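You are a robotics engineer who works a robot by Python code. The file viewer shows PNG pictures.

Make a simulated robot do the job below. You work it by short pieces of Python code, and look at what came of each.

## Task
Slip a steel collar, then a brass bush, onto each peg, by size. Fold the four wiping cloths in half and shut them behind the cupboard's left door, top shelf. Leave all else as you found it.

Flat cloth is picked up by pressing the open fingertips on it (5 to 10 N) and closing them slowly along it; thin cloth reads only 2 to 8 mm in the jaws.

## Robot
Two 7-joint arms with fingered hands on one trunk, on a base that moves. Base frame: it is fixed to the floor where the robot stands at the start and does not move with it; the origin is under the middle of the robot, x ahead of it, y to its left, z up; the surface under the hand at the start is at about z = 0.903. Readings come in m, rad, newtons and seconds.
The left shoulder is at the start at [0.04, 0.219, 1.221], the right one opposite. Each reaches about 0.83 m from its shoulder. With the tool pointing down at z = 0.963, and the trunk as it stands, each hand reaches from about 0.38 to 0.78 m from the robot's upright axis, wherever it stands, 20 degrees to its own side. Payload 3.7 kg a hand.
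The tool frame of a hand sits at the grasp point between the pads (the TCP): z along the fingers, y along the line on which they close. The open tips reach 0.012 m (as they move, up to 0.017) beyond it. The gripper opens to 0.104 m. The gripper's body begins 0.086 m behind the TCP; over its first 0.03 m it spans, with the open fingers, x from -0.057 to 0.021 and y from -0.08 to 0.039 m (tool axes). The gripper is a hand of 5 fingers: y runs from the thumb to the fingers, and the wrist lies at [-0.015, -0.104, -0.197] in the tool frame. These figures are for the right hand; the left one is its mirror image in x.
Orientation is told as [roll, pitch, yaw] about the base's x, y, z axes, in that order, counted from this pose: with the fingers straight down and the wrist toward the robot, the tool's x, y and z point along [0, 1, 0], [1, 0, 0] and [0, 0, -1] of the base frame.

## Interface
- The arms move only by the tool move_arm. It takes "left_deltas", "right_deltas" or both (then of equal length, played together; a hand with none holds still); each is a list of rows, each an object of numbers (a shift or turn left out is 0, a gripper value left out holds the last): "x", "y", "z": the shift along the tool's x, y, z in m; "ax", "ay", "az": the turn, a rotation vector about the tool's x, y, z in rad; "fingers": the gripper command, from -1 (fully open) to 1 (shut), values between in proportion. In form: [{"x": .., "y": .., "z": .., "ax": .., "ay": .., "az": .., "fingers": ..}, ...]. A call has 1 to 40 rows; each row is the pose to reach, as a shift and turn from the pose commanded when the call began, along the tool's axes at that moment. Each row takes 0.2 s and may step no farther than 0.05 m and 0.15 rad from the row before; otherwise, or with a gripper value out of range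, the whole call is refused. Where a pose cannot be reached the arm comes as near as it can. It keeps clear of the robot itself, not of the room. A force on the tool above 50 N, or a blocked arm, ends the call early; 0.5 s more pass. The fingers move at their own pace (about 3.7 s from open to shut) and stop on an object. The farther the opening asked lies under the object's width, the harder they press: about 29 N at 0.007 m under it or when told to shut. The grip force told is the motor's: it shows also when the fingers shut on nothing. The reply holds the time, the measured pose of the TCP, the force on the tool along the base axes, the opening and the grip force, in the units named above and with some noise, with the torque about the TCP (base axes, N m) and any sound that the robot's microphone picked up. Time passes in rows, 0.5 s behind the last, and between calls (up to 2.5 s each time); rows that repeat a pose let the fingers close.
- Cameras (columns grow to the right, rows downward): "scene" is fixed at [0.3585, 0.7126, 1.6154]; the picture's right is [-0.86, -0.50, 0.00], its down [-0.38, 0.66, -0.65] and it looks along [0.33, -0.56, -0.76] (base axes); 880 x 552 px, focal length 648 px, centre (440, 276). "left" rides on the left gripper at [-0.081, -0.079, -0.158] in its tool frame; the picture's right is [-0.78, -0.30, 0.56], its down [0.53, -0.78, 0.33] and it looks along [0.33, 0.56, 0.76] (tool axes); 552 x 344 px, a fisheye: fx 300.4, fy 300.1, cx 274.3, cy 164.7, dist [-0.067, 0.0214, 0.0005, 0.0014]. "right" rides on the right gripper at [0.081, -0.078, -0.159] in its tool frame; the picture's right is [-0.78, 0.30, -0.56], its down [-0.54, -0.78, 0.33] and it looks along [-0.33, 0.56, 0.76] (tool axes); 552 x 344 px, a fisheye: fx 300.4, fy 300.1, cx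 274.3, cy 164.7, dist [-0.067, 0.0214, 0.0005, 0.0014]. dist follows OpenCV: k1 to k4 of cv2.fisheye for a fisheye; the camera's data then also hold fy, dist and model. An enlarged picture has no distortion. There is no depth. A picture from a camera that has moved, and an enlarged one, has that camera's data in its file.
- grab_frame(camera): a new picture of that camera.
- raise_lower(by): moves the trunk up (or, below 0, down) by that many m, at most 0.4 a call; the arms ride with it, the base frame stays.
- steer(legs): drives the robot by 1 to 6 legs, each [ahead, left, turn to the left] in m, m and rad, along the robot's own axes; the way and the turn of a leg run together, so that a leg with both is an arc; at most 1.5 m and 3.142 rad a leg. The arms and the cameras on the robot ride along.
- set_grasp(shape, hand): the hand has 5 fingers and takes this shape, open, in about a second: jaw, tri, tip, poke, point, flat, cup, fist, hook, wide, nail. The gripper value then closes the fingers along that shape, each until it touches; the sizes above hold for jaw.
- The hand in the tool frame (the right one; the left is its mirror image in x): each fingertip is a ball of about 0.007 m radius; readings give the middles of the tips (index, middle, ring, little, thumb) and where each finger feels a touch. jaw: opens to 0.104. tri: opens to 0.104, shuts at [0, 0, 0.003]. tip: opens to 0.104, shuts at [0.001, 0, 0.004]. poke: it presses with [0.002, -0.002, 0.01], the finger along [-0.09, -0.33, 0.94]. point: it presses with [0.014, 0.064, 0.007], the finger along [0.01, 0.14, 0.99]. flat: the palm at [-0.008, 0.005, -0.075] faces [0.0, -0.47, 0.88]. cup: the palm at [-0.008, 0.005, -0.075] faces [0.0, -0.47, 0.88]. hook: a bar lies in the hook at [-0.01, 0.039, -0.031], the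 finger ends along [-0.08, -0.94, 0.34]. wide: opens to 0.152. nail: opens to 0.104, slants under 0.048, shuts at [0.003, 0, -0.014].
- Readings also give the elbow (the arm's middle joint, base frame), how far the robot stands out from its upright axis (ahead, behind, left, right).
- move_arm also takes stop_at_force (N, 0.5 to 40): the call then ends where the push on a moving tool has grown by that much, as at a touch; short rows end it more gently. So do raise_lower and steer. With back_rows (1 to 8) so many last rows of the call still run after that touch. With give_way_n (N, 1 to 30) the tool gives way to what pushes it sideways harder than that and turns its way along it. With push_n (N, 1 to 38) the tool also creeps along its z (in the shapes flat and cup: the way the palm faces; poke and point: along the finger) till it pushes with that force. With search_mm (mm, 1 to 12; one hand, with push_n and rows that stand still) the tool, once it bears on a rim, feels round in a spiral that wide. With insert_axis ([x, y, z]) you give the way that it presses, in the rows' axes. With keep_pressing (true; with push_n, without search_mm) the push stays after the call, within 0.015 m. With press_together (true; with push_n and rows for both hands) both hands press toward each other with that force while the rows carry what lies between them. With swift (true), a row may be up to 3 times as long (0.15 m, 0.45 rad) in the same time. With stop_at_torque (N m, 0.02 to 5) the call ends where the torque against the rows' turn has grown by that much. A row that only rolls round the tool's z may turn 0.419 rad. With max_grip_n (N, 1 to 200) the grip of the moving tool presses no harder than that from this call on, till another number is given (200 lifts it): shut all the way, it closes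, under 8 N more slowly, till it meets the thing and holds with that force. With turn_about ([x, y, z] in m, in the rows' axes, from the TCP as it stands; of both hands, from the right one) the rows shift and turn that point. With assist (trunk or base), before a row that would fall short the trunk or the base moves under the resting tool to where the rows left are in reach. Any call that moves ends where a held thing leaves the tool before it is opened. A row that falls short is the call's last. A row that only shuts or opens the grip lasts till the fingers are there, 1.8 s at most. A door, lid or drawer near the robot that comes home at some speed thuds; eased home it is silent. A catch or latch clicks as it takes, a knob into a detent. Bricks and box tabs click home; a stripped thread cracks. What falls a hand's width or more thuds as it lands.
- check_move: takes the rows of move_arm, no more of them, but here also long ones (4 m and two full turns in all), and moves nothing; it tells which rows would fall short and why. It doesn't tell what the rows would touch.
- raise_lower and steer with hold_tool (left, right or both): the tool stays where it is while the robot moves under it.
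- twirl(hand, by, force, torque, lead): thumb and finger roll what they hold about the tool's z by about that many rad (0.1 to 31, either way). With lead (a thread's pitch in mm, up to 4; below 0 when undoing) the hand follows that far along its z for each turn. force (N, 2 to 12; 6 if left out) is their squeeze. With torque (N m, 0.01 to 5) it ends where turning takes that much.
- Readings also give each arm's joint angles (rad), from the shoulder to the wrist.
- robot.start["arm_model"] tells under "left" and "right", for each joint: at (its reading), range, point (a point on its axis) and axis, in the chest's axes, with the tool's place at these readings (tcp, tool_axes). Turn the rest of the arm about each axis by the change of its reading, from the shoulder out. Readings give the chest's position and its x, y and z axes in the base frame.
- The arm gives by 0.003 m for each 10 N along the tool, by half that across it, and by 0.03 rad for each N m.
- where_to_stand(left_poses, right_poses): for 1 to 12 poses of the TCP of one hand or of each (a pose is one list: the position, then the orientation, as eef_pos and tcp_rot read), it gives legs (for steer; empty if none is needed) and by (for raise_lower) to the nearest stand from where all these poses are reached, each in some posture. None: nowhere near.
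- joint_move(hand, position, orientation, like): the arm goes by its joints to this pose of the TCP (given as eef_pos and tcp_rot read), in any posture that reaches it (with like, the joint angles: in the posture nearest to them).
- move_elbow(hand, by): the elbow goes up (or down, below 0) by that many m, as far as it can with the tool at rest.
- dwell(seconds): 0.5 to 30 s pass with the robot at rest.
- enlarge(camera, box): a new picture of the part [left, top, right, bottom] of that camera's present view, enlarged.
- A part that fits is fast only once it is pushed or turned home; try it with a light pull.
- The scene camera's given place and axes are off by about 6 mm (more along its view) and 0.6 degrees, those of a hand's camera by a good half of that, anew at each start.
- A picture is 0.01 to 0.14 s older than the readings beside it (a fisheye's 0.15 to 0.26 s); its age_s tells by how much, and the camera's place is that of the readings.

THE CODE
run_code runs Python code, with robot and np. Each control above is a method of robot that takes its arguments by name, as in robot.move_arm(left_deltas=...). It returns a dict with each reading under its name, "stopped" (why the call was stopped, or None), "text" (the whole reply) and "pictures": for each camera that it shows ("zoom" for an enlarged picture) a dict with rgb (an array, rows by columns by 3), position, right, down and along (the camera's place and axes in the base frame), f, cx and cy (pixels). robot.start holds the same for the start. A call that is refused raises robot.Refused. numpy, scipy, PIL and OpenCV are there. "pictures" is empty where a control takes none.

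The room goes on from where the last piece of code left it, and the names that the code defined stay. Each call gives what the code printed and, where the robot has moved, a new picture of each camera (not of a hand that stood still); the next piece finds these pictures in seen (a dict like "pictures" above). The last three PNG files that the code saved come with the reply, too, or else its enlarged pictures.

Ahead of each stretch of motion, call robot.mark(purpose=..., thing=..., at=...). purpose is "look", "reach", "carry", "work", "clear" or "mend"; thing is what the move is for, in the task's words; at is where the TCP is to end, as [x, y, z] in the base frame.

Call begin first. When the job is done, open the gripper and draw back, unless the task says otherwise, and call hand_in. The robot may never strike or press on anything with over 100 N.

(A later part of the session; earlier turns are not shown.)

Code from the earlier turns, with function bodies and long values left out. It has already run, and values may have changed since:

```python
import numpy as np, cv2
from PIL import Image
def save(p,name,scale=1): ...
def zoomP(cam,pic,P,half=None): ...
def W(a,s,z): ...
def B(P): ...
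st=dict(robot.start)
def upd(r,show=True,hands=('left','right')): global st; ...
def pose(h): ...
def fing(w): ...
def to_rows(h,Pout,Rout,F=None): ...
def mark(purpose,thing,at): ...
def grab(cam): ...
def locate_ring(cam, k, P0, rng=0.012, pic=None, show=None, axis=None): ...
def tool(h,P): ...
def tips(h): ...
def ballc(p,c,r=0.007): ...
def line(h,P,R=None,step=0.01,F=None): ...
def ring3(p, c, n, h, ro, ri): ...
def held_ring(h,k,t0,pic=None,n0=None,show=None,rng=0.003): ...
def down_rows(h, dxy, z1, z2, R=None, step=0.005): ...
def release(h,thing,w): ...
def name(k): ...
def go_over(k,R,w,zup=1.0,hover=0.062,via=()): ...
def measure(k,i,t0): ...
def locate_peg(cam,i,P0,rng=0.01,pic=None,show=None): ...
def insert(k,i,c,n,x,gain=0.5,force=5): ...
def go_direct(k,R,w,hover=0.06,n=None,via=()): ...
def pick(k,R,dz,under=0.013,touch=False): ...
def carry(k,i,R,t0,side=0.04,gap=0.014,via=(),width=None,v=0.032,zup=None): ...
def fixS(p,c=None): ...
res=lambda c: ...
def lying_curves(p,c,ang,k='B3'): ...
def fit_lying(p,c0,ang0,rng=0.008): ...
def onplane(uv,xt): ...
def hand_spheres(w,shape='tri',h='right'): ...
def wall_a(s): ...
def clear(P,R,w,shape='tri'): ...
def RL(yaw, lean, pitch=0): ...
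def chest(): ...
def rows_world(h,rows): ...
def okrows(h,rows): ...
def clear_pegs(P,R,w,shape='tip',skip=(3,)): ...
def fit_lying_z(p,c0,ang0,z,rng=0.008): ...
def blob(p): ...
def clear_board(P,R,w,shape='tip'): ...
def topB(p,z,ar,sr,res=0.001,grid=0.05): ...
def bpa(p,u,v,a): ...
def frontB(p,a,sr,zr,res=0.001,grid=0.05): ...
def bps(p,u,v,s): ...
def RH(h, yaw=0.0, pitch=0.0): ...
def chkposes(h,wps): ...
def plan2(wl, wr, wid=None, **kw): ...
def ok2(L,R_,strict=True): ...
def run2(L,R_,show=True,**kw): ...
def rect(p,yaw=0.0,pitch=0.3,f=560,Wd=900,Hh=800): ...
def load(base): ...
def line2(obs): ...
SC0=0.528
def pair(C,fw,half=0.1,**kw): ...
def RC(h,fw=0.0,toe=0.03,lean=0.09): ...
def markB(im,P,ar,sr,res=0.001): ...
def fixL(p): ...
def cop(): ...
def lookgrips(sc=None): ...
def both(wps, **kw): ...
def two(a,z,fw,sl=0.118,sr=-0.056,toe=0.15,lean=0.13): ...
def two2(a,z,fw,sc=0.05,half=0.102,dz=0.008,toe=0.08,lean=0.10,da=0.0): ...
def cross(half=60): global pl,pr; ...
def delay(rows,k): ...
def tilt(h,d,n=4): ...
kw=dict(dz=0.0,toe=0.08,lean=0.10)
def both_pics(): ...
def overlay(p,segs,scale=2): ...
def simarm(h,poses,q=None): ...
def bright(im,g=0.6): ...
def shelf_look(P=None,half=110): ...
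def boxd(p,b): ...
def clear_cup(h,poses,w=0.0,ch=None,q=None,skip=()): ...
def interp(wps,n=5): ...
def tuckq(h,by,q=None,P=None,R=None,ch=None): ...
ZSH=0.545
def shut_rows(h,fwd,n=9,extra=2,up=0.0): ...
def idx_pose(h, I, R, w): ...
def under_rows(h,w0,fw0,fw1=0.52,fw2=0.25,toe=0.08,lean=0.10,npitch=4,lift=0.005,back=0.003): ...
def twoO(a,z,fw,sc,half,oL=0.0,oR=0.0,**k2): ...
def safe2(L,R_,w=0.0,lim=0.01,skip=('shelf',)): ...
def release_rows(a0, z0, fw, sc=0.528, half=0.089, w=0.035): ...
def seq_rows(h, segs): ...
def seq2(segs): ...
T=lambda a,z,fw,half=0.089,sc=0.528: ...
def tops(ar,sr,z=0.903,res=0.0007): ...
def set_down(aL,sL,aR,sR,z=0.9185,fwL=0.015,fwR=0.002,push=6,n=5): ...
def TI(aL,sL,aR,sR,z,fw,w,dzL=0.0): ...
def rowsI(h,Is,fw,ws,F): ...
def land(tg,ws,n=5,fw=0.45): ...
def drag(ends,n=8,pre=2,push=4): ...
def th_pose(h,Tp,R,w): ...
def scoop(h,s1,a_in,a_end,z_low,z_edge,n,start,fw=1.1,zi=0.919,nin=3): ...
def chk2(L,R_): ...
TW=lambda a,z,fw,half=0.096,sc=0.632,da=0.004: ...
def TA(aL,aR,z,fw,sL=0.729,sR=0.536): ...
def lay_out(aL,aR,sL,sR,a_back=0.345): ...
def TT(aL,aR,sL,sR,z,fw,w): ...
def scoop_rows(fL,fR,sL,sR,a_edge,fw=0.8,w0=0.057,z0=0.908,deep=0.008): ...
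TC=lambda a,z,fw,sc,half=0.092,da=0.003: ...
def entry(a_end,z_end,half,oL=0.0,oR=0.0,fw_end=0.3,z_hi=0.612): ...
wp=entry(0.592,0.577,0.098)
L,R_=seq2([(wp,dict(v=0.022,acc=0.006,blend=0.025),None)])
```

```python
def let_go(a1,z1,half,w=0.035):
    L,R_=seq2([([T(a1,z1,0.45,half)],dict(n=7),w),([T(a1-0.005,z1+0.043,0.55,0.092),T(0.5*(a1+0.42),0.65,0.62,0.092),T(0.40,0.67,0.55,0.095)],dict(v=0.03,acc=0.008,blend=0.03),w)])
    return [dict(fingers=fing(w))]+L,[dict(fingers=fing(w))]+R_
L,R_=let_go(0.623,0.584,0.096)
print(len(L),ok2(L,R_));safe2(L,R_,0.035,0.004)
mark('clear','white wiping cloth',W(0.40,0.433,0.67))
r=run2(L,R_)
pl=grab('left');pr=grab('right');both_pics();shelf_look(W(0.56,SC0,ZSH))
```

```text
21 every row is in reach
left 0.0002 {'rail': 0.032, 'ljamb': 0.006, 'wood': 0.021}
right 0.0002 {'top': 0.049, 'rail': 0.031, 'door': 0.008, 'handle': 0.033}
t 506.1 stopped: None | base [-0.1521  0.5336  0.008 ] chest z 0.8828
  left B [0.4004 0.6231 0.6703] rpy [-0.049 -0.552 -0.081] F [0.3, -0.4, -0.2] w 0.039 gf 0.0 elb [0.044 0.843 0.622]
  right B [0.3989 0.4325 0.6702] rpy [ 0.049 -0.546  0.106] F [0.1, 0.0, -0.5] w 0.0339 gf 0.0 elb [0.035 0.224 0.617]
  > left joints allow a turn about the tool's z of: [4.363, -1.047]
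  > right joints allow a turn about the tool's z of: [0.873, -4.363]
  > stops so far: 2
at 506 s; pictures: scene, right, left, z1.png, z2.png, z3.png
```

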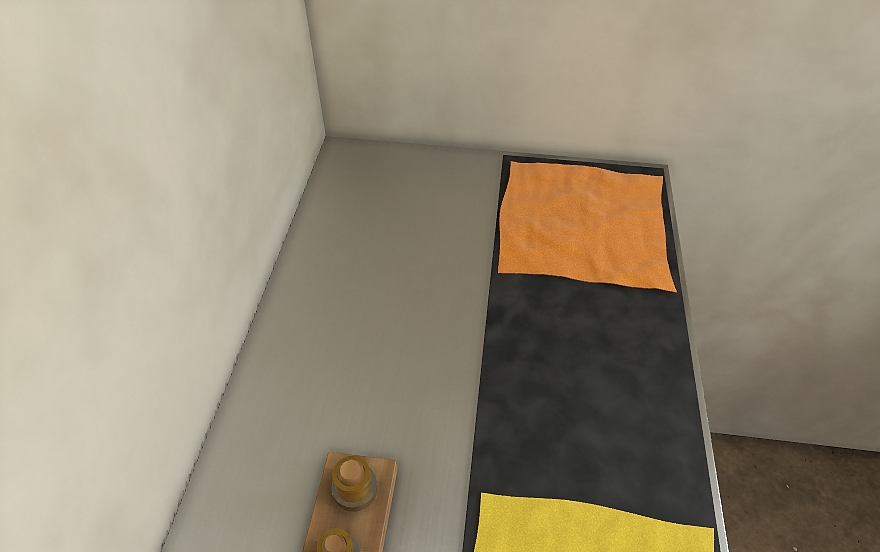

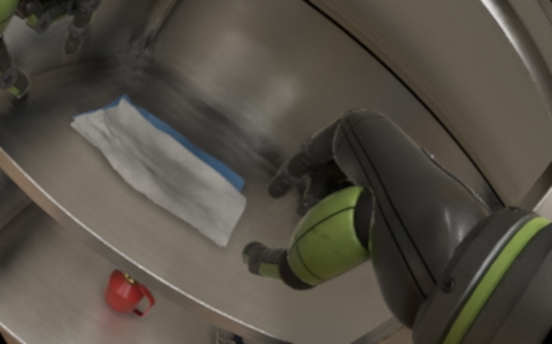

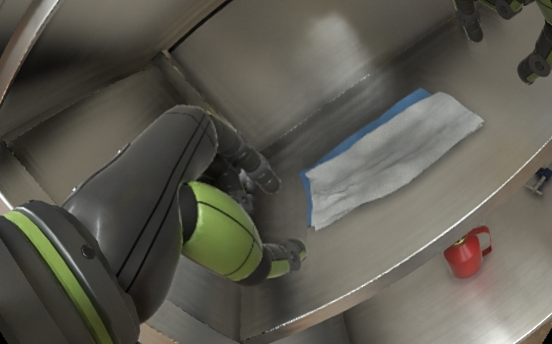

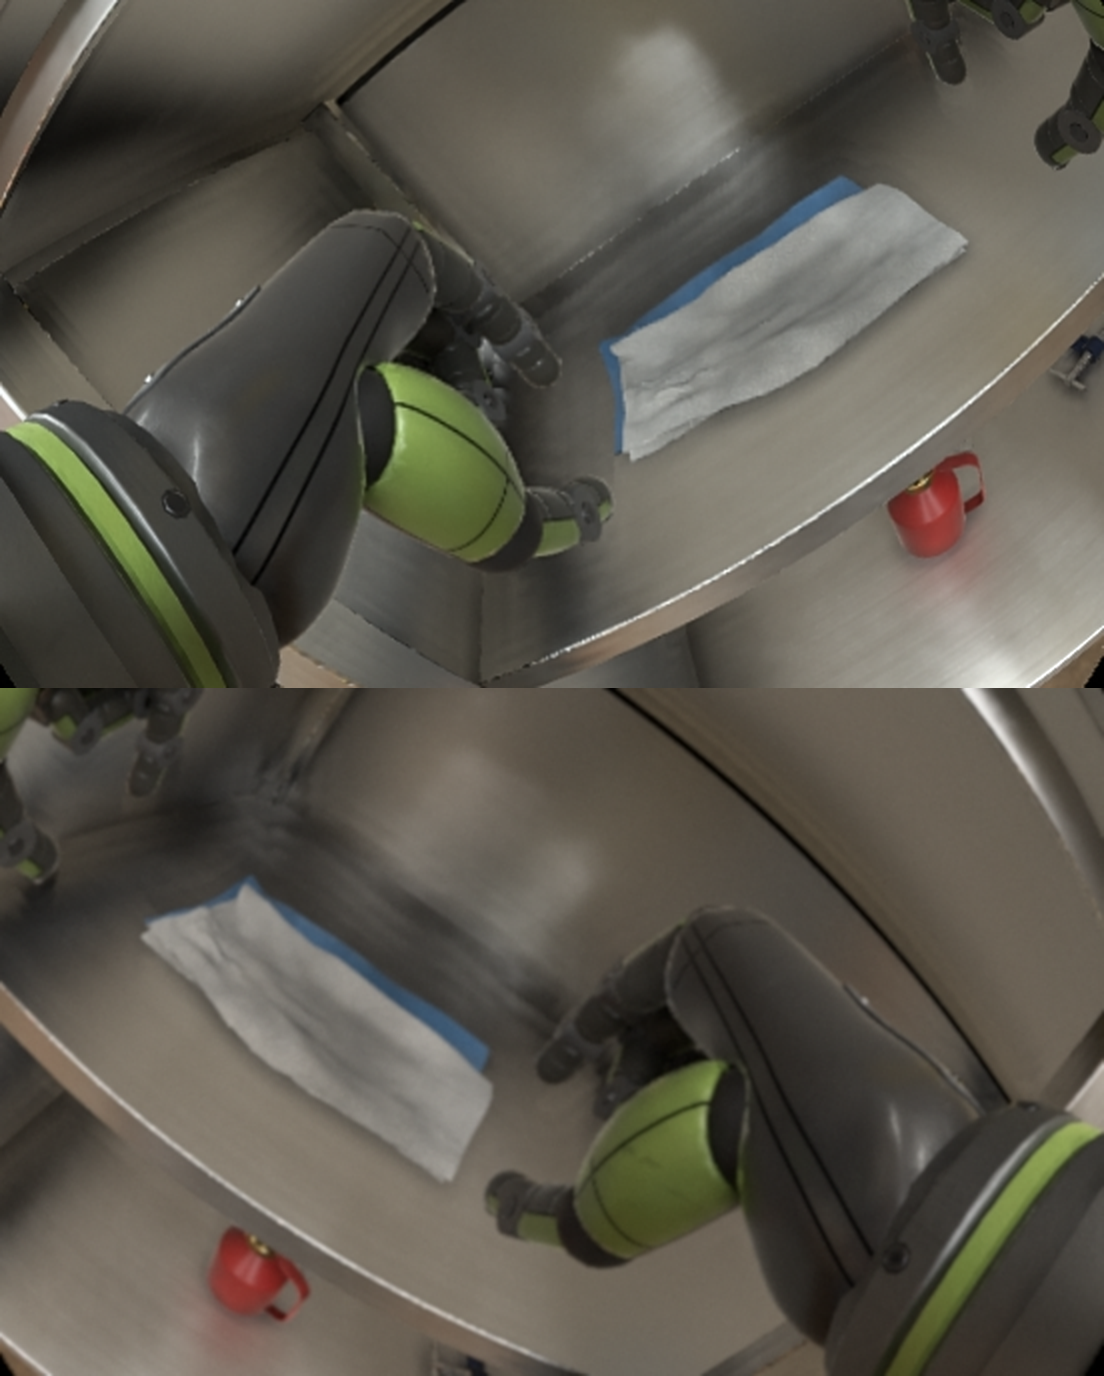

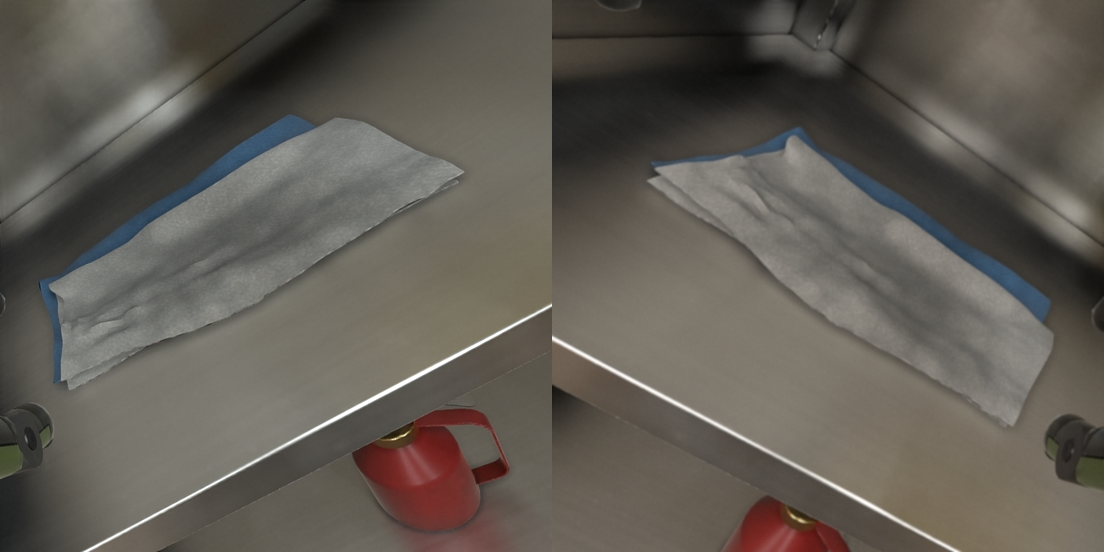

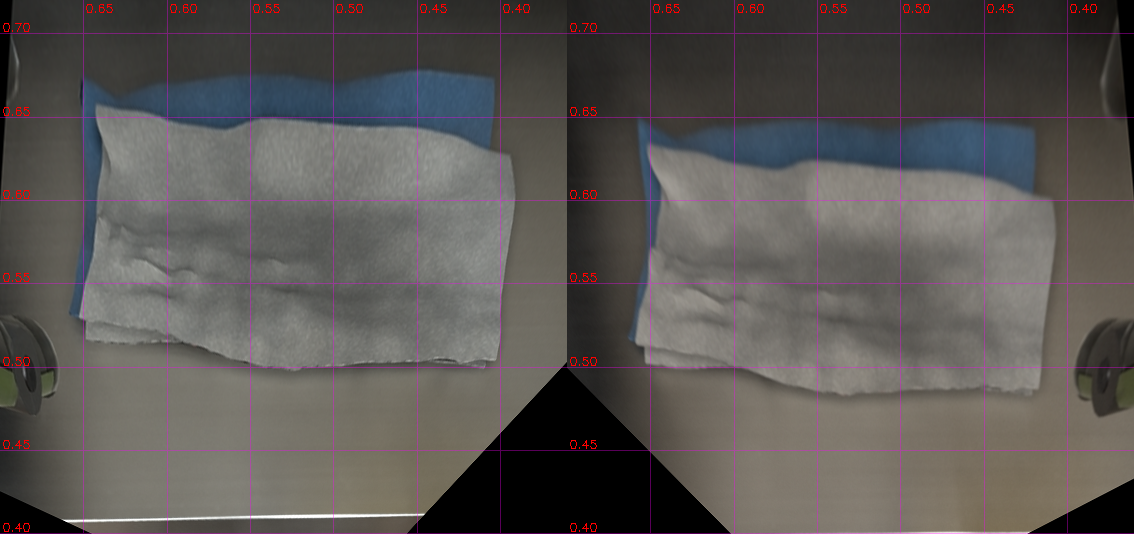

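```python
mark('reach','yellow wiping cloth',W(0.345,0.235,0.915))
L,R_=seq2([([T(0.258,0.625,0.45,0.098,0.505)],dict(v=0.035,acc=0.012),0.06)])
print(len(L),ok2(L,R_));safe2(L,R_,0.06,0.01)
r=run2(L,R_,False)
r=upd(robot.raise_lower(by=0.34),False)
L,R_=seq2([([T(0.30,0.965,0.45,0.102,0.40),TI(0.385,0.440,0.385,0.237,0.955,0.45,0.076),TI(0.385,0.440,0.385,0.237,0.932,0.45,0.076)],dict(v=0.035,acc=0.012,blend=0.03),0.076)])
print(len(L),ok2(L,R_))
for h,rows in (('left',L),('right',R_)):
    e,q,b=clear_cup(h,rows_world(h,rows),0.076);print(h,e,{k_:float(v_[0]) for k_,v_ in b.items()})
r=run2(L,R_)
for h in ('left','right'): print(h,np.array([B(t) for t in tips(h)])[[0,4]].round(4))
pl=grab('left');pr=grab('right');both_pics();tops((0.28,0.62),(0.16,0.51),0.903,0.0006)
```

```text
8 every row is in reach
left 0.0001 {}
right 0.0001 {}
10 every row is in reach
left 0.0001 {'top': 0.014, 'rail': 0.045}
right 0.0001 {'top': 0.014, 'rail': 0.045}
t 516.5 stopped: None | base [-0.1521  0.5336  0.008 ] chest z 1.223
  left B [0.3417 0.4444 0.9168] rpy [-0.056 -0.447 -0.086] F [0.2, -0.4, -0.2] w 0.0722 gf 0.0 elb [0.045 0.736 0.949]
  right B [0.3419 0.2321 0.9159] rpy [ 0.065 -0.45   0.095] F [0.0, -0.1, -0.4] w 0.0776 gf 0.1 elb [-0.103  0.072  1.021]
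  > left joints allow a turn about the tool's z of: [4.363, -0.349]
  > right joints allow a turn about the tool's z of: [2.269, -0.524]
  > stops so far: 2
left [[0.3838 0.441  0.9325]
 [0.3022 0.4473 0.8942]]
right [[0.3838 0.2362 0.9331]
 [0.3015 0.2283 0.8927]]
at 517 s; pictures: scene, right, left, z1.png, z2.png
```

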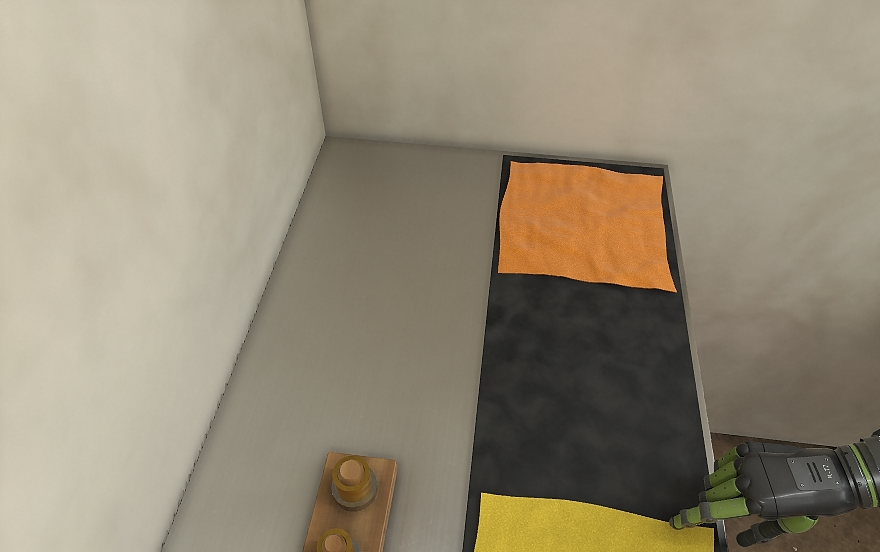

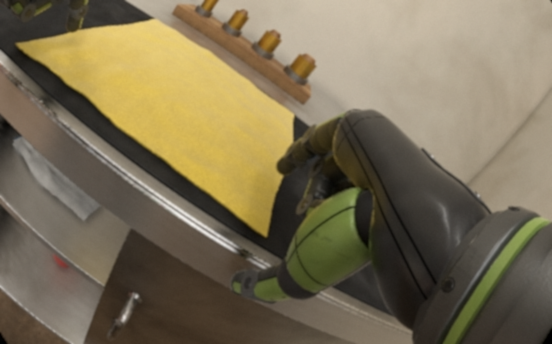

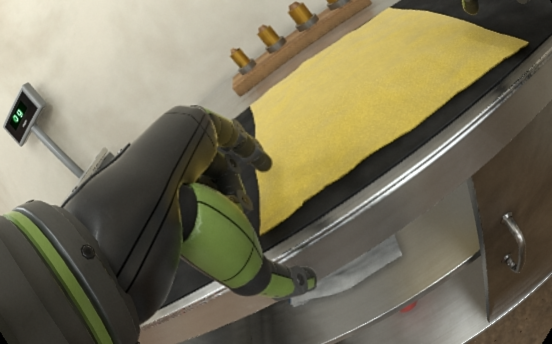

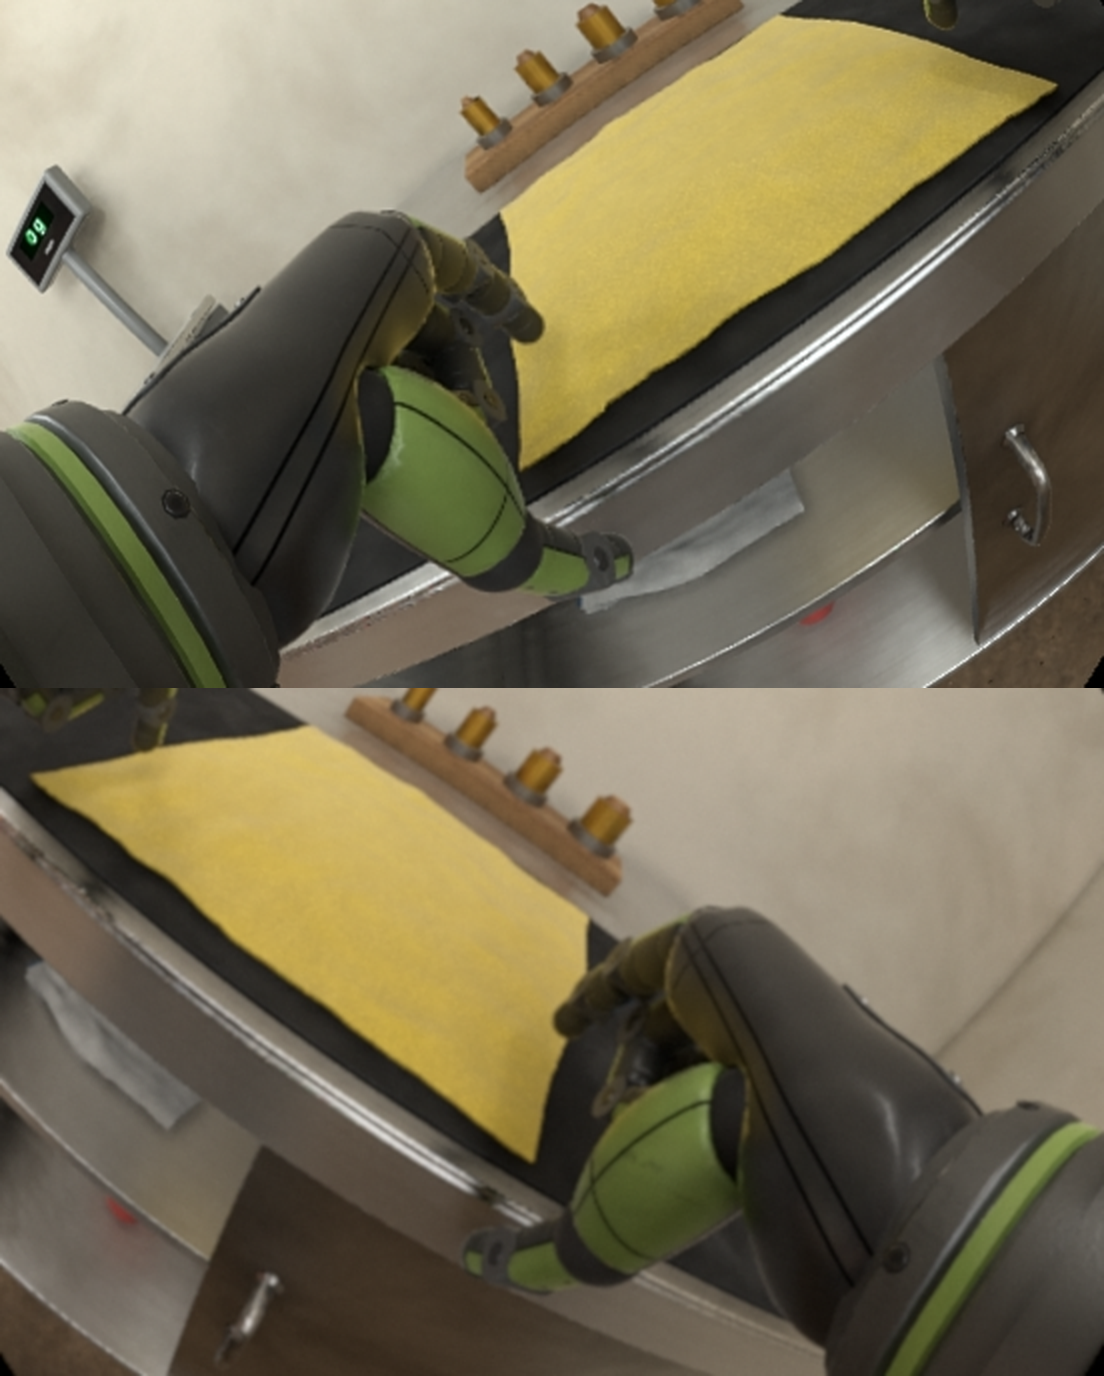

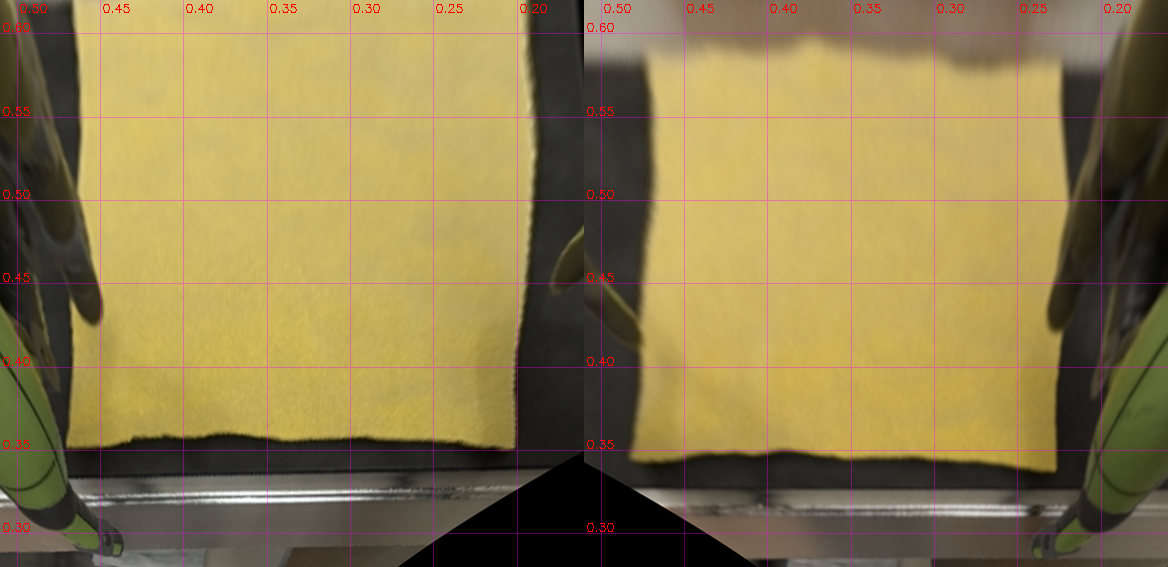

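```python
cross(70);both_pics();tops((0.28,0.66),(0.15,0.53))
ps=grab('scene');save(ps,'z3.png')
for h in ('left','right'):
    print(h,B(tips(h)[0]).round(4),B(tips(h)[4]).round(4),B(pose(h)[0]).round(4),st[h+'_grip_width'])
```

```text
left [0.3838 0.441  0.9325] [0.3022 0.4473 0.8942] [0.3417 0.4444 0.9168] 0.0722
right [0.3838 0.2362 0.9331] [0.3015 0.2283 0.8927] [0.3419 0.2321 0.9159] 0.0776
at 517 s; pictures: z1.png, z2.png, z3.png
```

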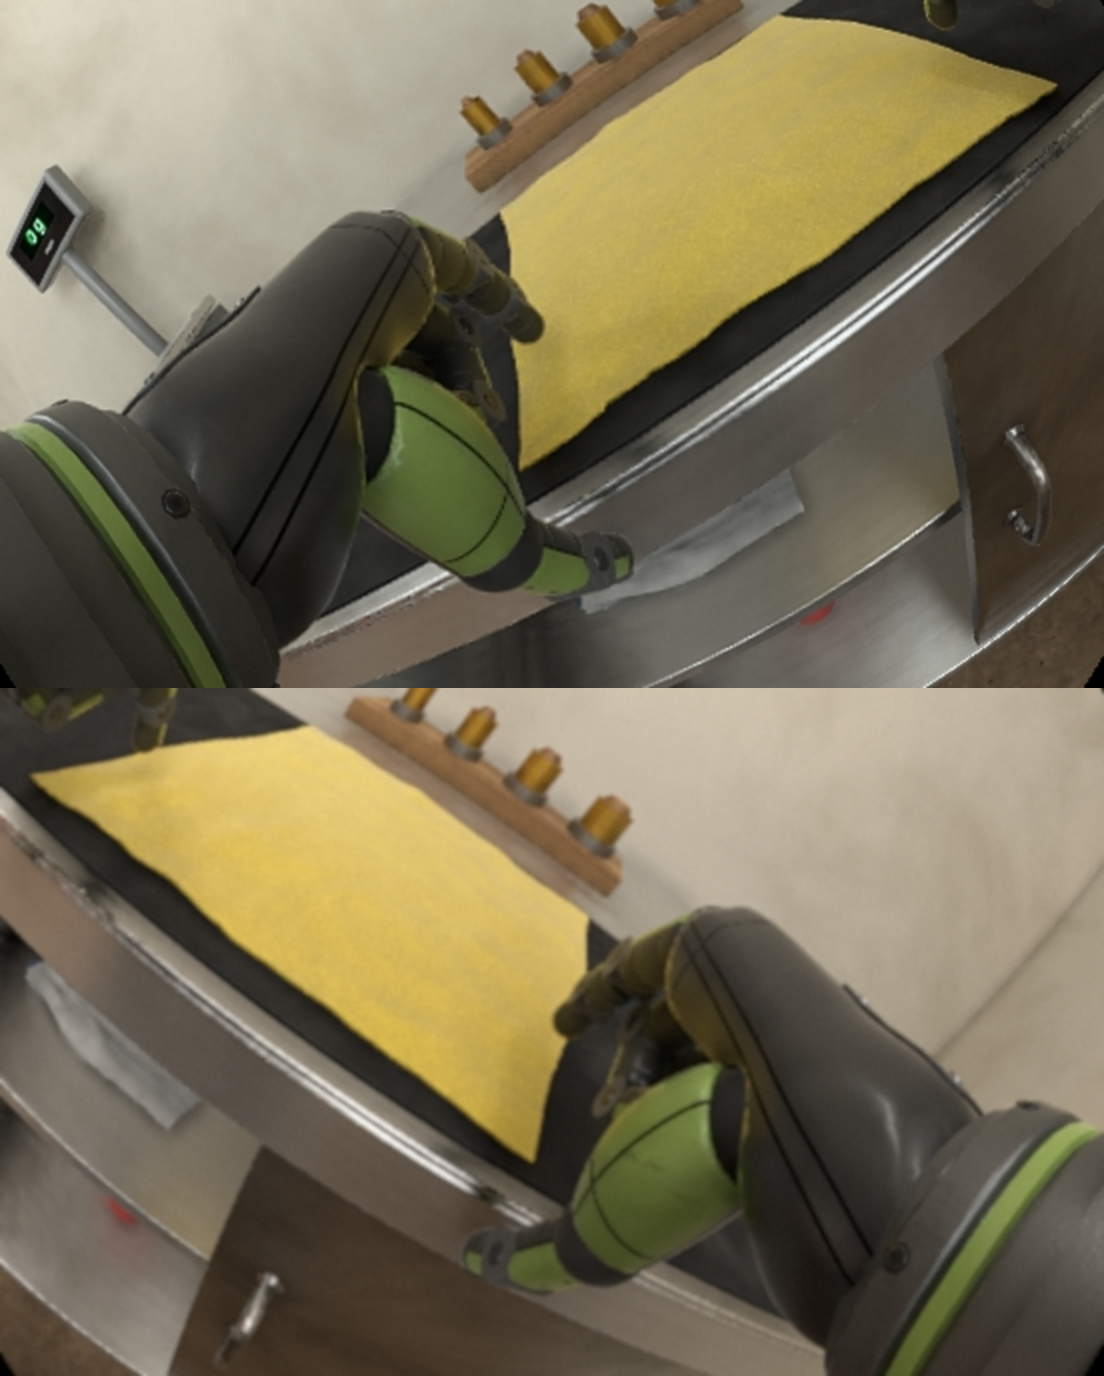

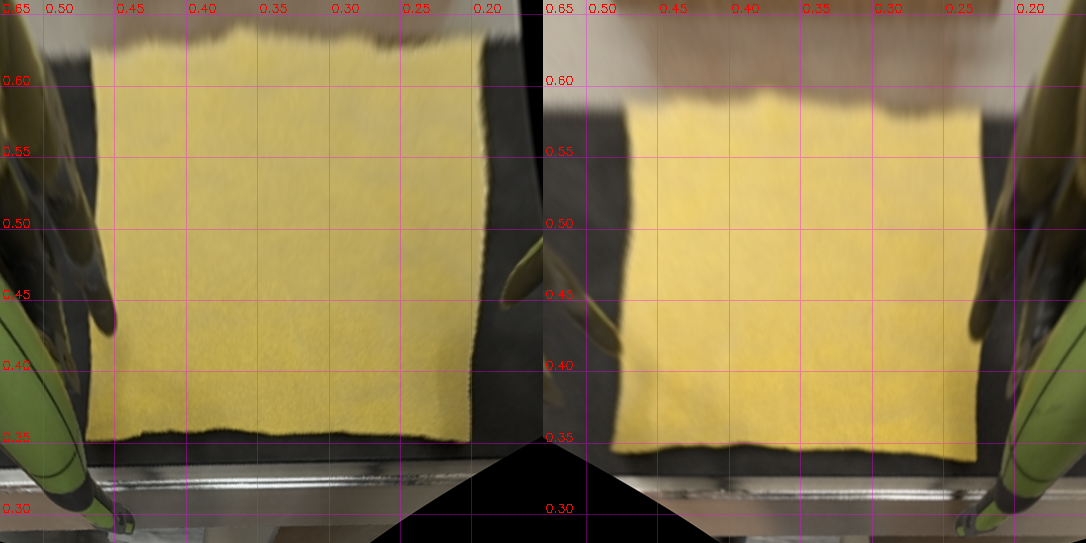

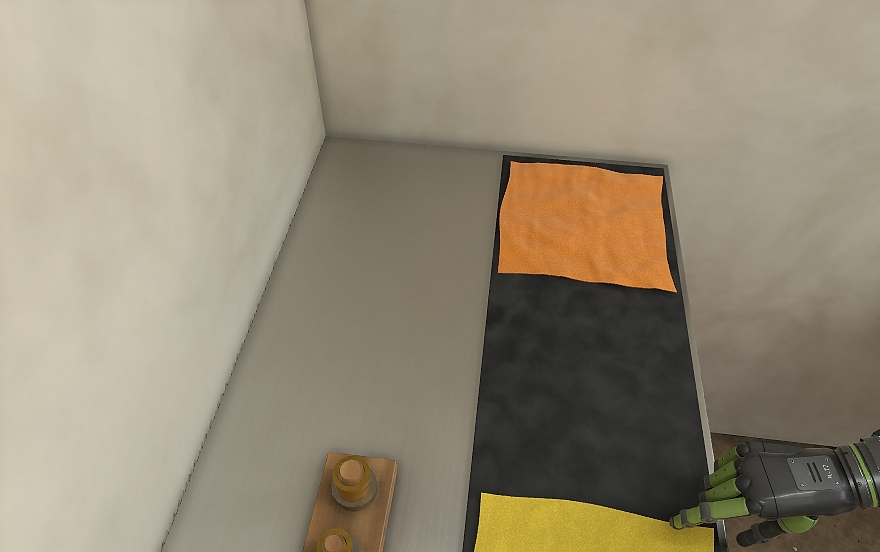

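```python
mark('reach','yellow wiping cloth',W(0.345,0.344,0.898))
L,R_=land([W(0.390,0.441,0.9135),W(0.384,0.246,0.9135)],[0.078,0.0776],n=3)
ok2(L,R_);run2(L,R_)
for h in ('left','right'): print(h,B(tips(h)[0]).round(4),B(tips(h)[4]).round(4))
def drag2(ends,n=8,pre=2,push=3,fw=0.45):
    out=[]
    for h,(a1,s1) in zip(('left','right'),ends):
        I0=tips(h)[0];P0,R0=pose(h);d=W(a1,s1,I0[2])-I0
        ts=[0]*pre+list((1-np.cos(np.pi*np.arange(1,n+1)/n))/2)
        out.append(to_rows(h,[P0+d*t for t in ts],[R0]*len(ts)))
    ok2(*out);return run2(*out,push_n=push,insert_axis=[0,-float(np.sin(fw)),float(np.cos(fw))])
mark('work','yellow wiping cloth',W(0.29,0.344,0.895))
try:
    r=drag2([(0.333,0.441),(0.333,0.246)],pre=3)
    for h in ('left','right'): print(h,B(tips(h)[0]).round(4),B(tips(h)[4]).round(4))
    cross(70);both_pics()
except robot.Refused as e: print('refused',e)
```

```text
t 517.6 stopped: None | base [-0.1521  0.5336  0.008 ] chest z 1.223
  left B [0.346  0.4458 0.8968] rpy [-0.065 -0.449 -0.076] F [0.3, -0.7, 0.7] w 0.0737 gf 0.2 elb [0.038 0.738 0.946]
  right B [0.3401 0.2407 0.8965] rpy [ 0.065 -0.45   0.095] F [0.2, 0.2, -0.1] w 0.0784 gf 0.0 elb [-0.106  0.083  1.008]
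  > left joints allow a turn about the tool's z of: [4.363, -0.349]
  > right joints allow a turn about the tool's z of: [1.92, -0.524]
  > stops so far: 2
left [0.3879 0.4423 0.914 ] [0.305  0.4485 0.874 ]
right [0.3827 0.245  0.9122] [0.2997 0.2369 0.8733]
t 520.3 stopped: None | base [-0.1521  0.5336  0.008 ] chest z 1.223
  left B [0.2926 0.4442 0.8963] rpy [-0.068 -0.452 -0.072] F [3.2, 0.4, 3.7] w 0.0772 gf 0.1 elb [0.006 0.742 0.93 ]
  right B [0.2912 0.242  0.8896] rpy [ 0.056 -0.454  0.101] F [2.1, 1.4, 3.3] w 0.0768 gf 0.0 elb [-0.155  0.084  1.012]
  > left joints allow a turn about the tool's z of: [4.712, -0.175]
  > right joints allow a turn about the tool's z of: [1.571, -0.524]
  > stops so far: 2
left [0.3367 0.4403 0.9129] [0.2516 0.4468 0.8734]
right [0.3352 0.2474 0.9068] [0.251  0.238  0.8663]
at 520 s; pictures: scene, right, left, z3.png, z1.png
```

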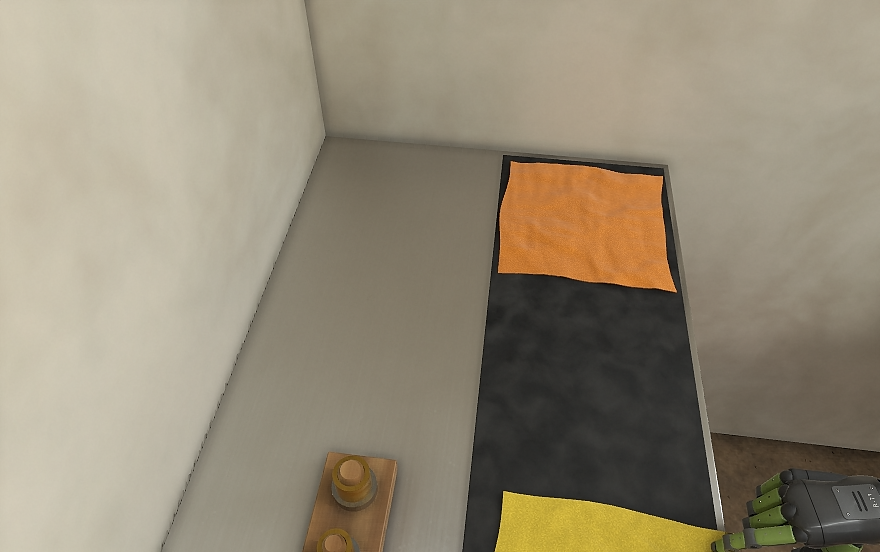

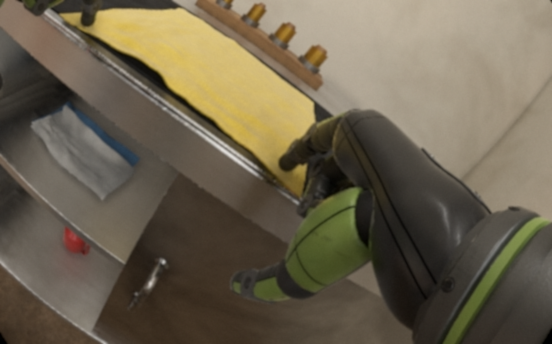

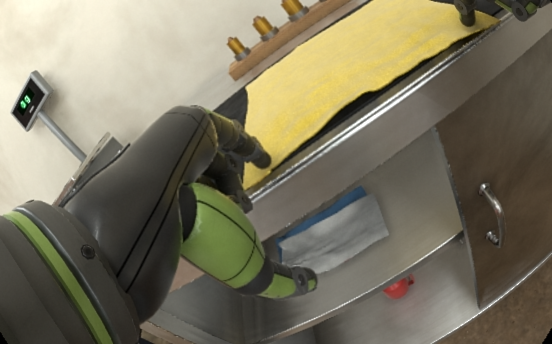

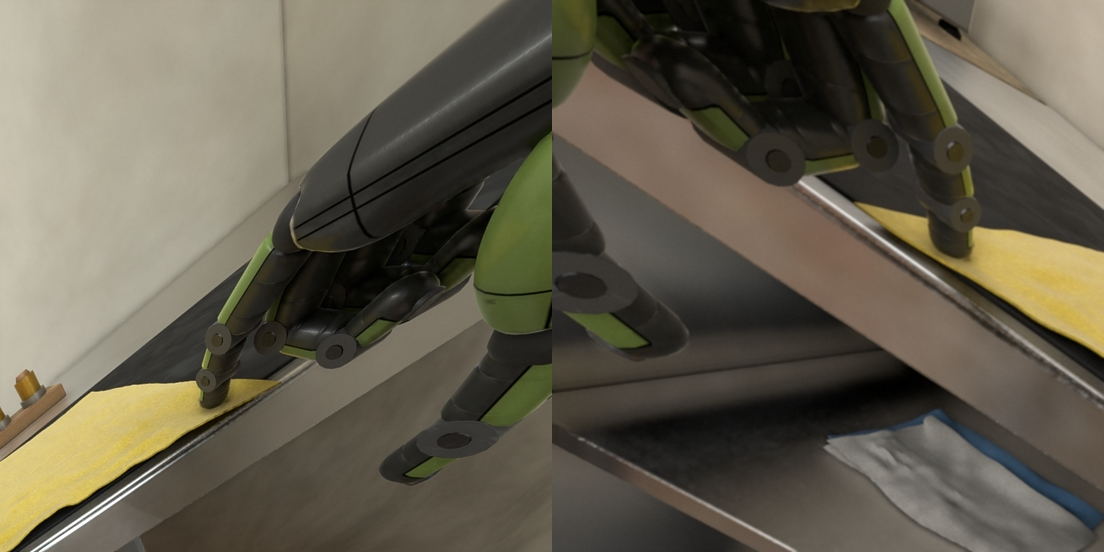

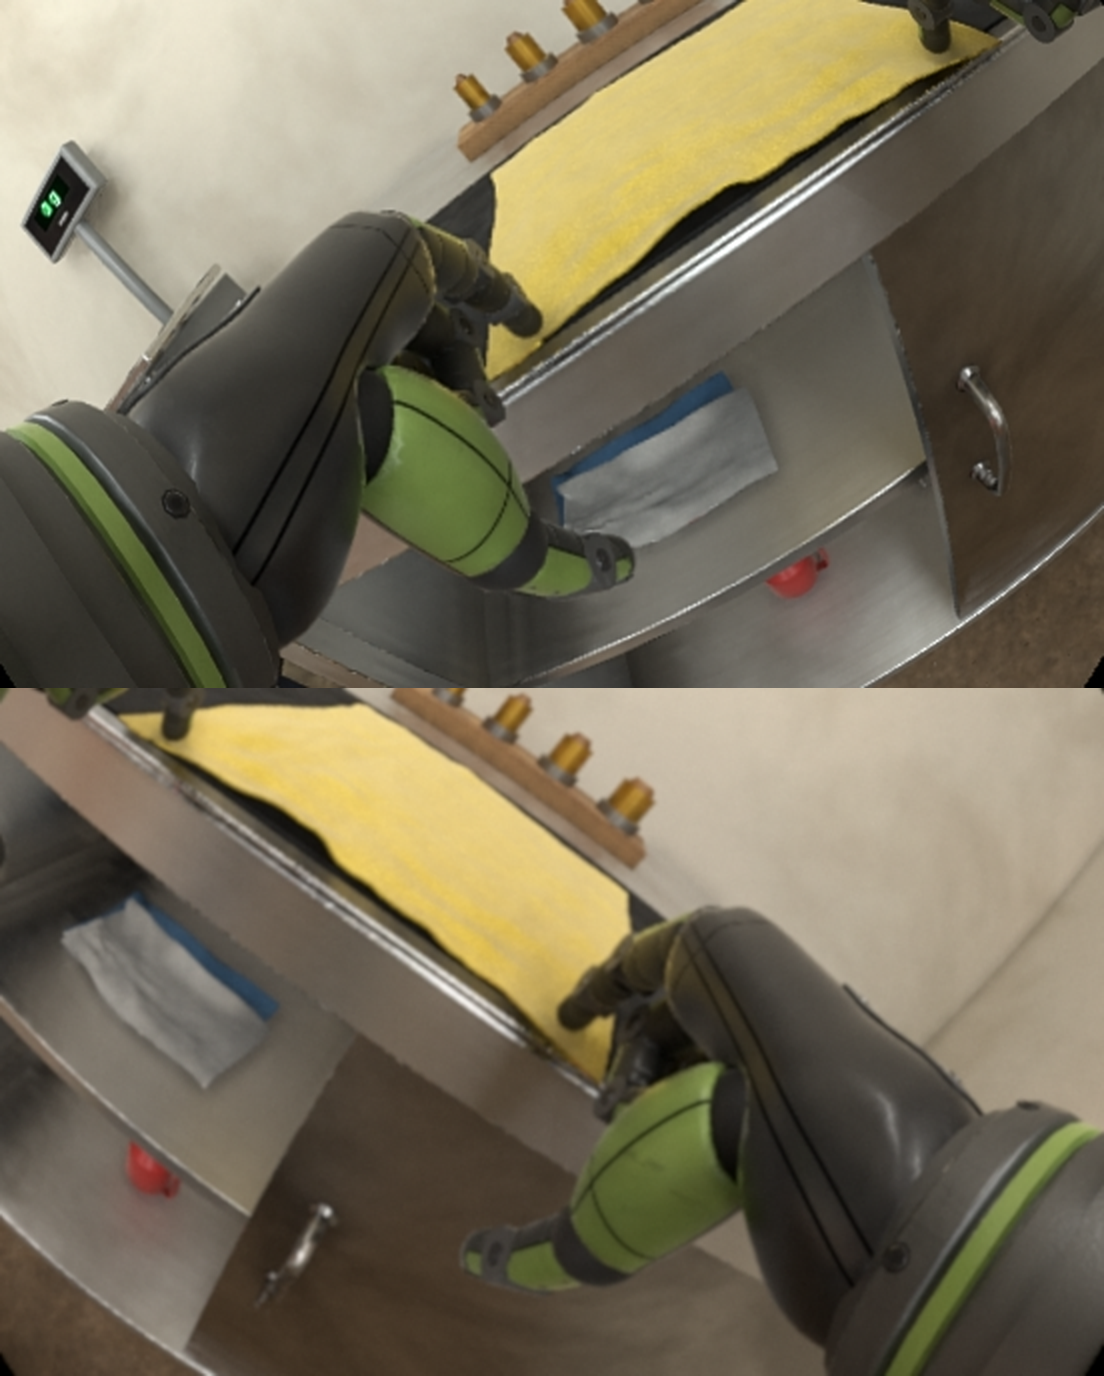

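```python
tops((0.26,0.62),(0.15,0.53),z=0.906)
a_=zoomP('left',pl,tips('left')[0],55);b_=zoomP('right',pr,tips('right')[0],55)
Image.fromarray(np.hstack([a_['rgb'],b_['rgb']])).save('z3.png')
```

```text
at 520 s; pictures: z2.png, z3.png
```

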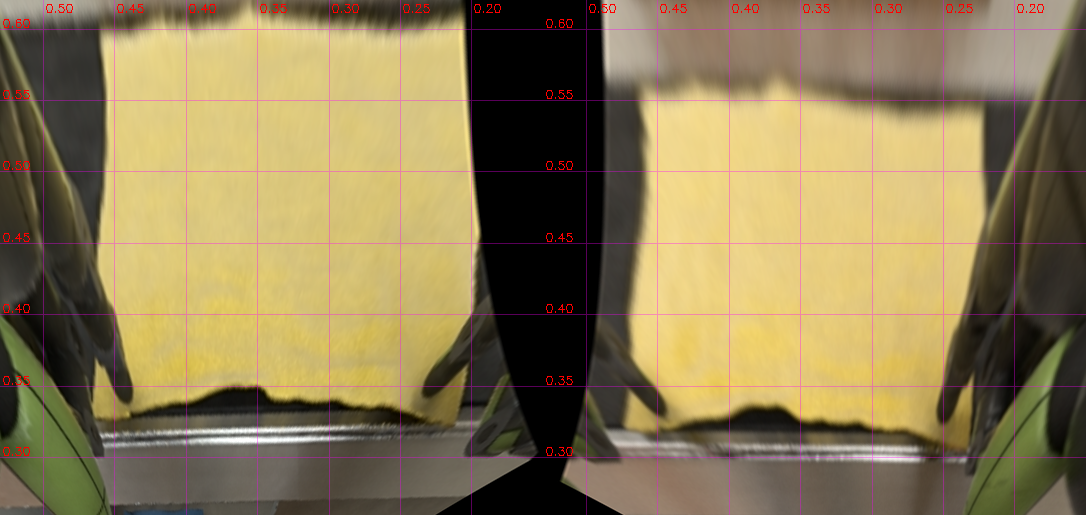

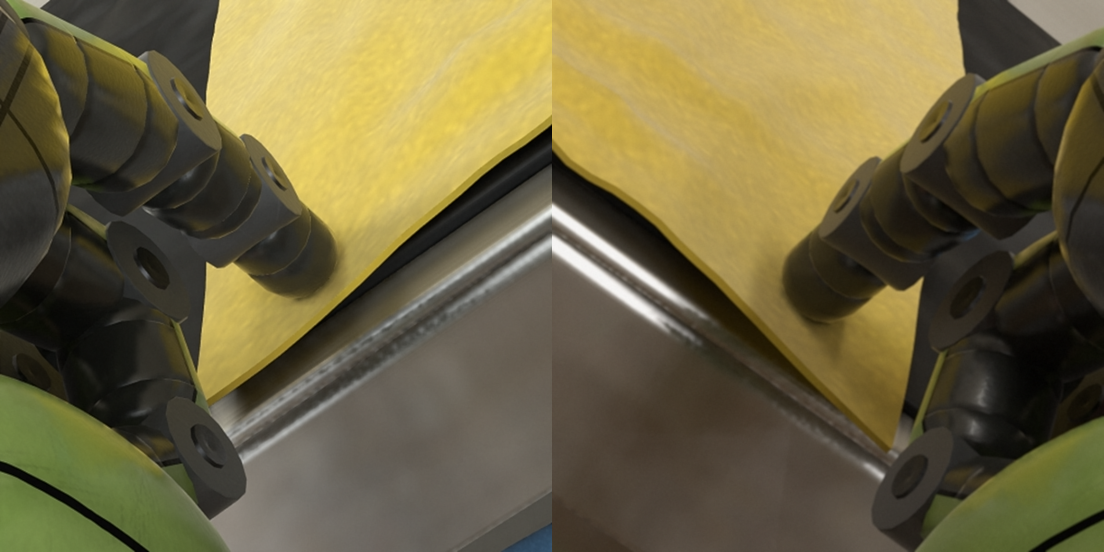

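```python
def stroke_land(aL,sL,zL,aR,sR,zR,lift=0.012,n=6,fw=0.45):
    out=[]
    for h,(a1,s1,z1) in zip(('left','right'),((aL,sL,zL),(aR,sR,zR))):
        I0=tips(h)[0];w=st[h+'_grip_width'];P0,R0=pose(h);I0=I0+(P0-idx_pose(h,I0,R0,w));I1=W(a1,s1,z1)
        Is=[]
        for k in range(1,n+1):
            t=k/n;u=np.clip((t-0.12)/0.8,0,1);u=u*u*(3-2*u)
            I=I0+(I1-I0)*u;I[2]=I0[2]+(I1[2]-I0[2])*t+lift*np.sin(np.pi*t)**0.7*(k<n);Is.append(I)
        out.append(rowsI(h,Is,fw,[w]*n,None))
    return out
mark('work','yellow wiping cloth',W(0.305,0.344,0.895))
L,R_=stroke_land(0.385,0.441,0.9135,0.380,0.247,0.9085)
for h,rows in (('left',L),('right',R_)): print([B(p[0]).round(3) for p in zip(*rows_world(h,rows))] if isinstance(rows_world(h,rows),tuple) else [B(p[0]).round(3) for p in rows_world(h,rows)])
ok2(L,R_);run2(L,R_)
for h in ('left','right'): print(h,B(tips(h)[0]).round(4),B(tips(h)[4]).round(4))
r=drag2([(0.349,0.441),(0.351,0.247)],pre=3,n=7,push=6)
for h in ('left','right'): print(h,B(tips(h)[0]).round(4),B(tips(h)[4]).round(4))
cross(70);both_pics();tops((0.26,0.62),(0.15,0.53),z=0.903)
```

```text
[array([0.293, 0.445, 0.904]), array([0.301, 0.445, 0.907]), array([0.315, 0.445, 0.909]), array([0.33 , 0.445, 0.907]), array([0.341, 0.445, 0.904]), array([0.342, 0.445, 0.897])]
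[array([0.292, 0.242, 0.898]), array([0.299, 0.242, 0.901]), array([0.313, 0.242, 0.903]), array([0.326, 0.242, 0.902]), array([0.336, 0.242, 0.899]), array([0.337, 0.242, 0.892])]
t 522.0 stopped: None | base [-0.1521  0.5336  0.008 ] chest z 1.2232
  left B [0.3401 0.4453 0.8971] rpy [-0.06  -0.448 -0.078] F [-0.7, -0.5, 2.5] w 0.0757 gf 0.1 elb [0.031 0.734 0.942]
  right B [0.3361 0.2419 0.8904] rpy [ 0.065 -0.449  0.097] F [-0.2, -0.5, 1.5] w 0.0764 gf 0.1 elb [-0.11   0.086  1.005]
  > left joints allow a turn about the tool's z of: [4.363, -0.175]
  > right joints allow a turn about the tool's z of: [1.745, -0.524]
  > stops so far: 2
left [0.3843 0.4412 0.9136] [0.2991 0.4481 0.8744]
right [0.3802 0.246  0.9076] [0.2957 0.2381 0.8673]
t 524.5 stopped: None | base [-0.1521  0.5336  0.008 ] chest z 1.2231
  left B [0.3083 0.4455 0.8944] rpy [-0.063 -0.457 -0.074] F [5.0, 1.0, 7.1] w 0.0776 gf 0.1 elb [0.008 0.737 0.931]
  right B [0.3099 0.2434 0.8885] rpy [ 0.066 -0.462  0.097] F [3.9, 2.0, 6.8] w 0.078 gf 0.1 elb [-0.14   0.086  1.006]
  > left_touch: [[-0.0007, 0.0461, 0.0089], -, -, -, -]
  > right_touch: [[-0.0001, 0.0452, 0.0085], -, -, -, -]
  > left joints allow a turn about the tool's z of: [4.712, -0.175]
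  > right joints allow a turn about the tool's z of: [1.571, -0.524]
  > stops so far: 2
left [0.3542 0.4421 0.9122] [0.2674 0.4481 0.8713]
right [0.3551 0.2477 0.9059] [0.2698 0.2396 0.8649]
at 525 s; pictures: scene, right, left, z3.png, z1.png, z2.png
```

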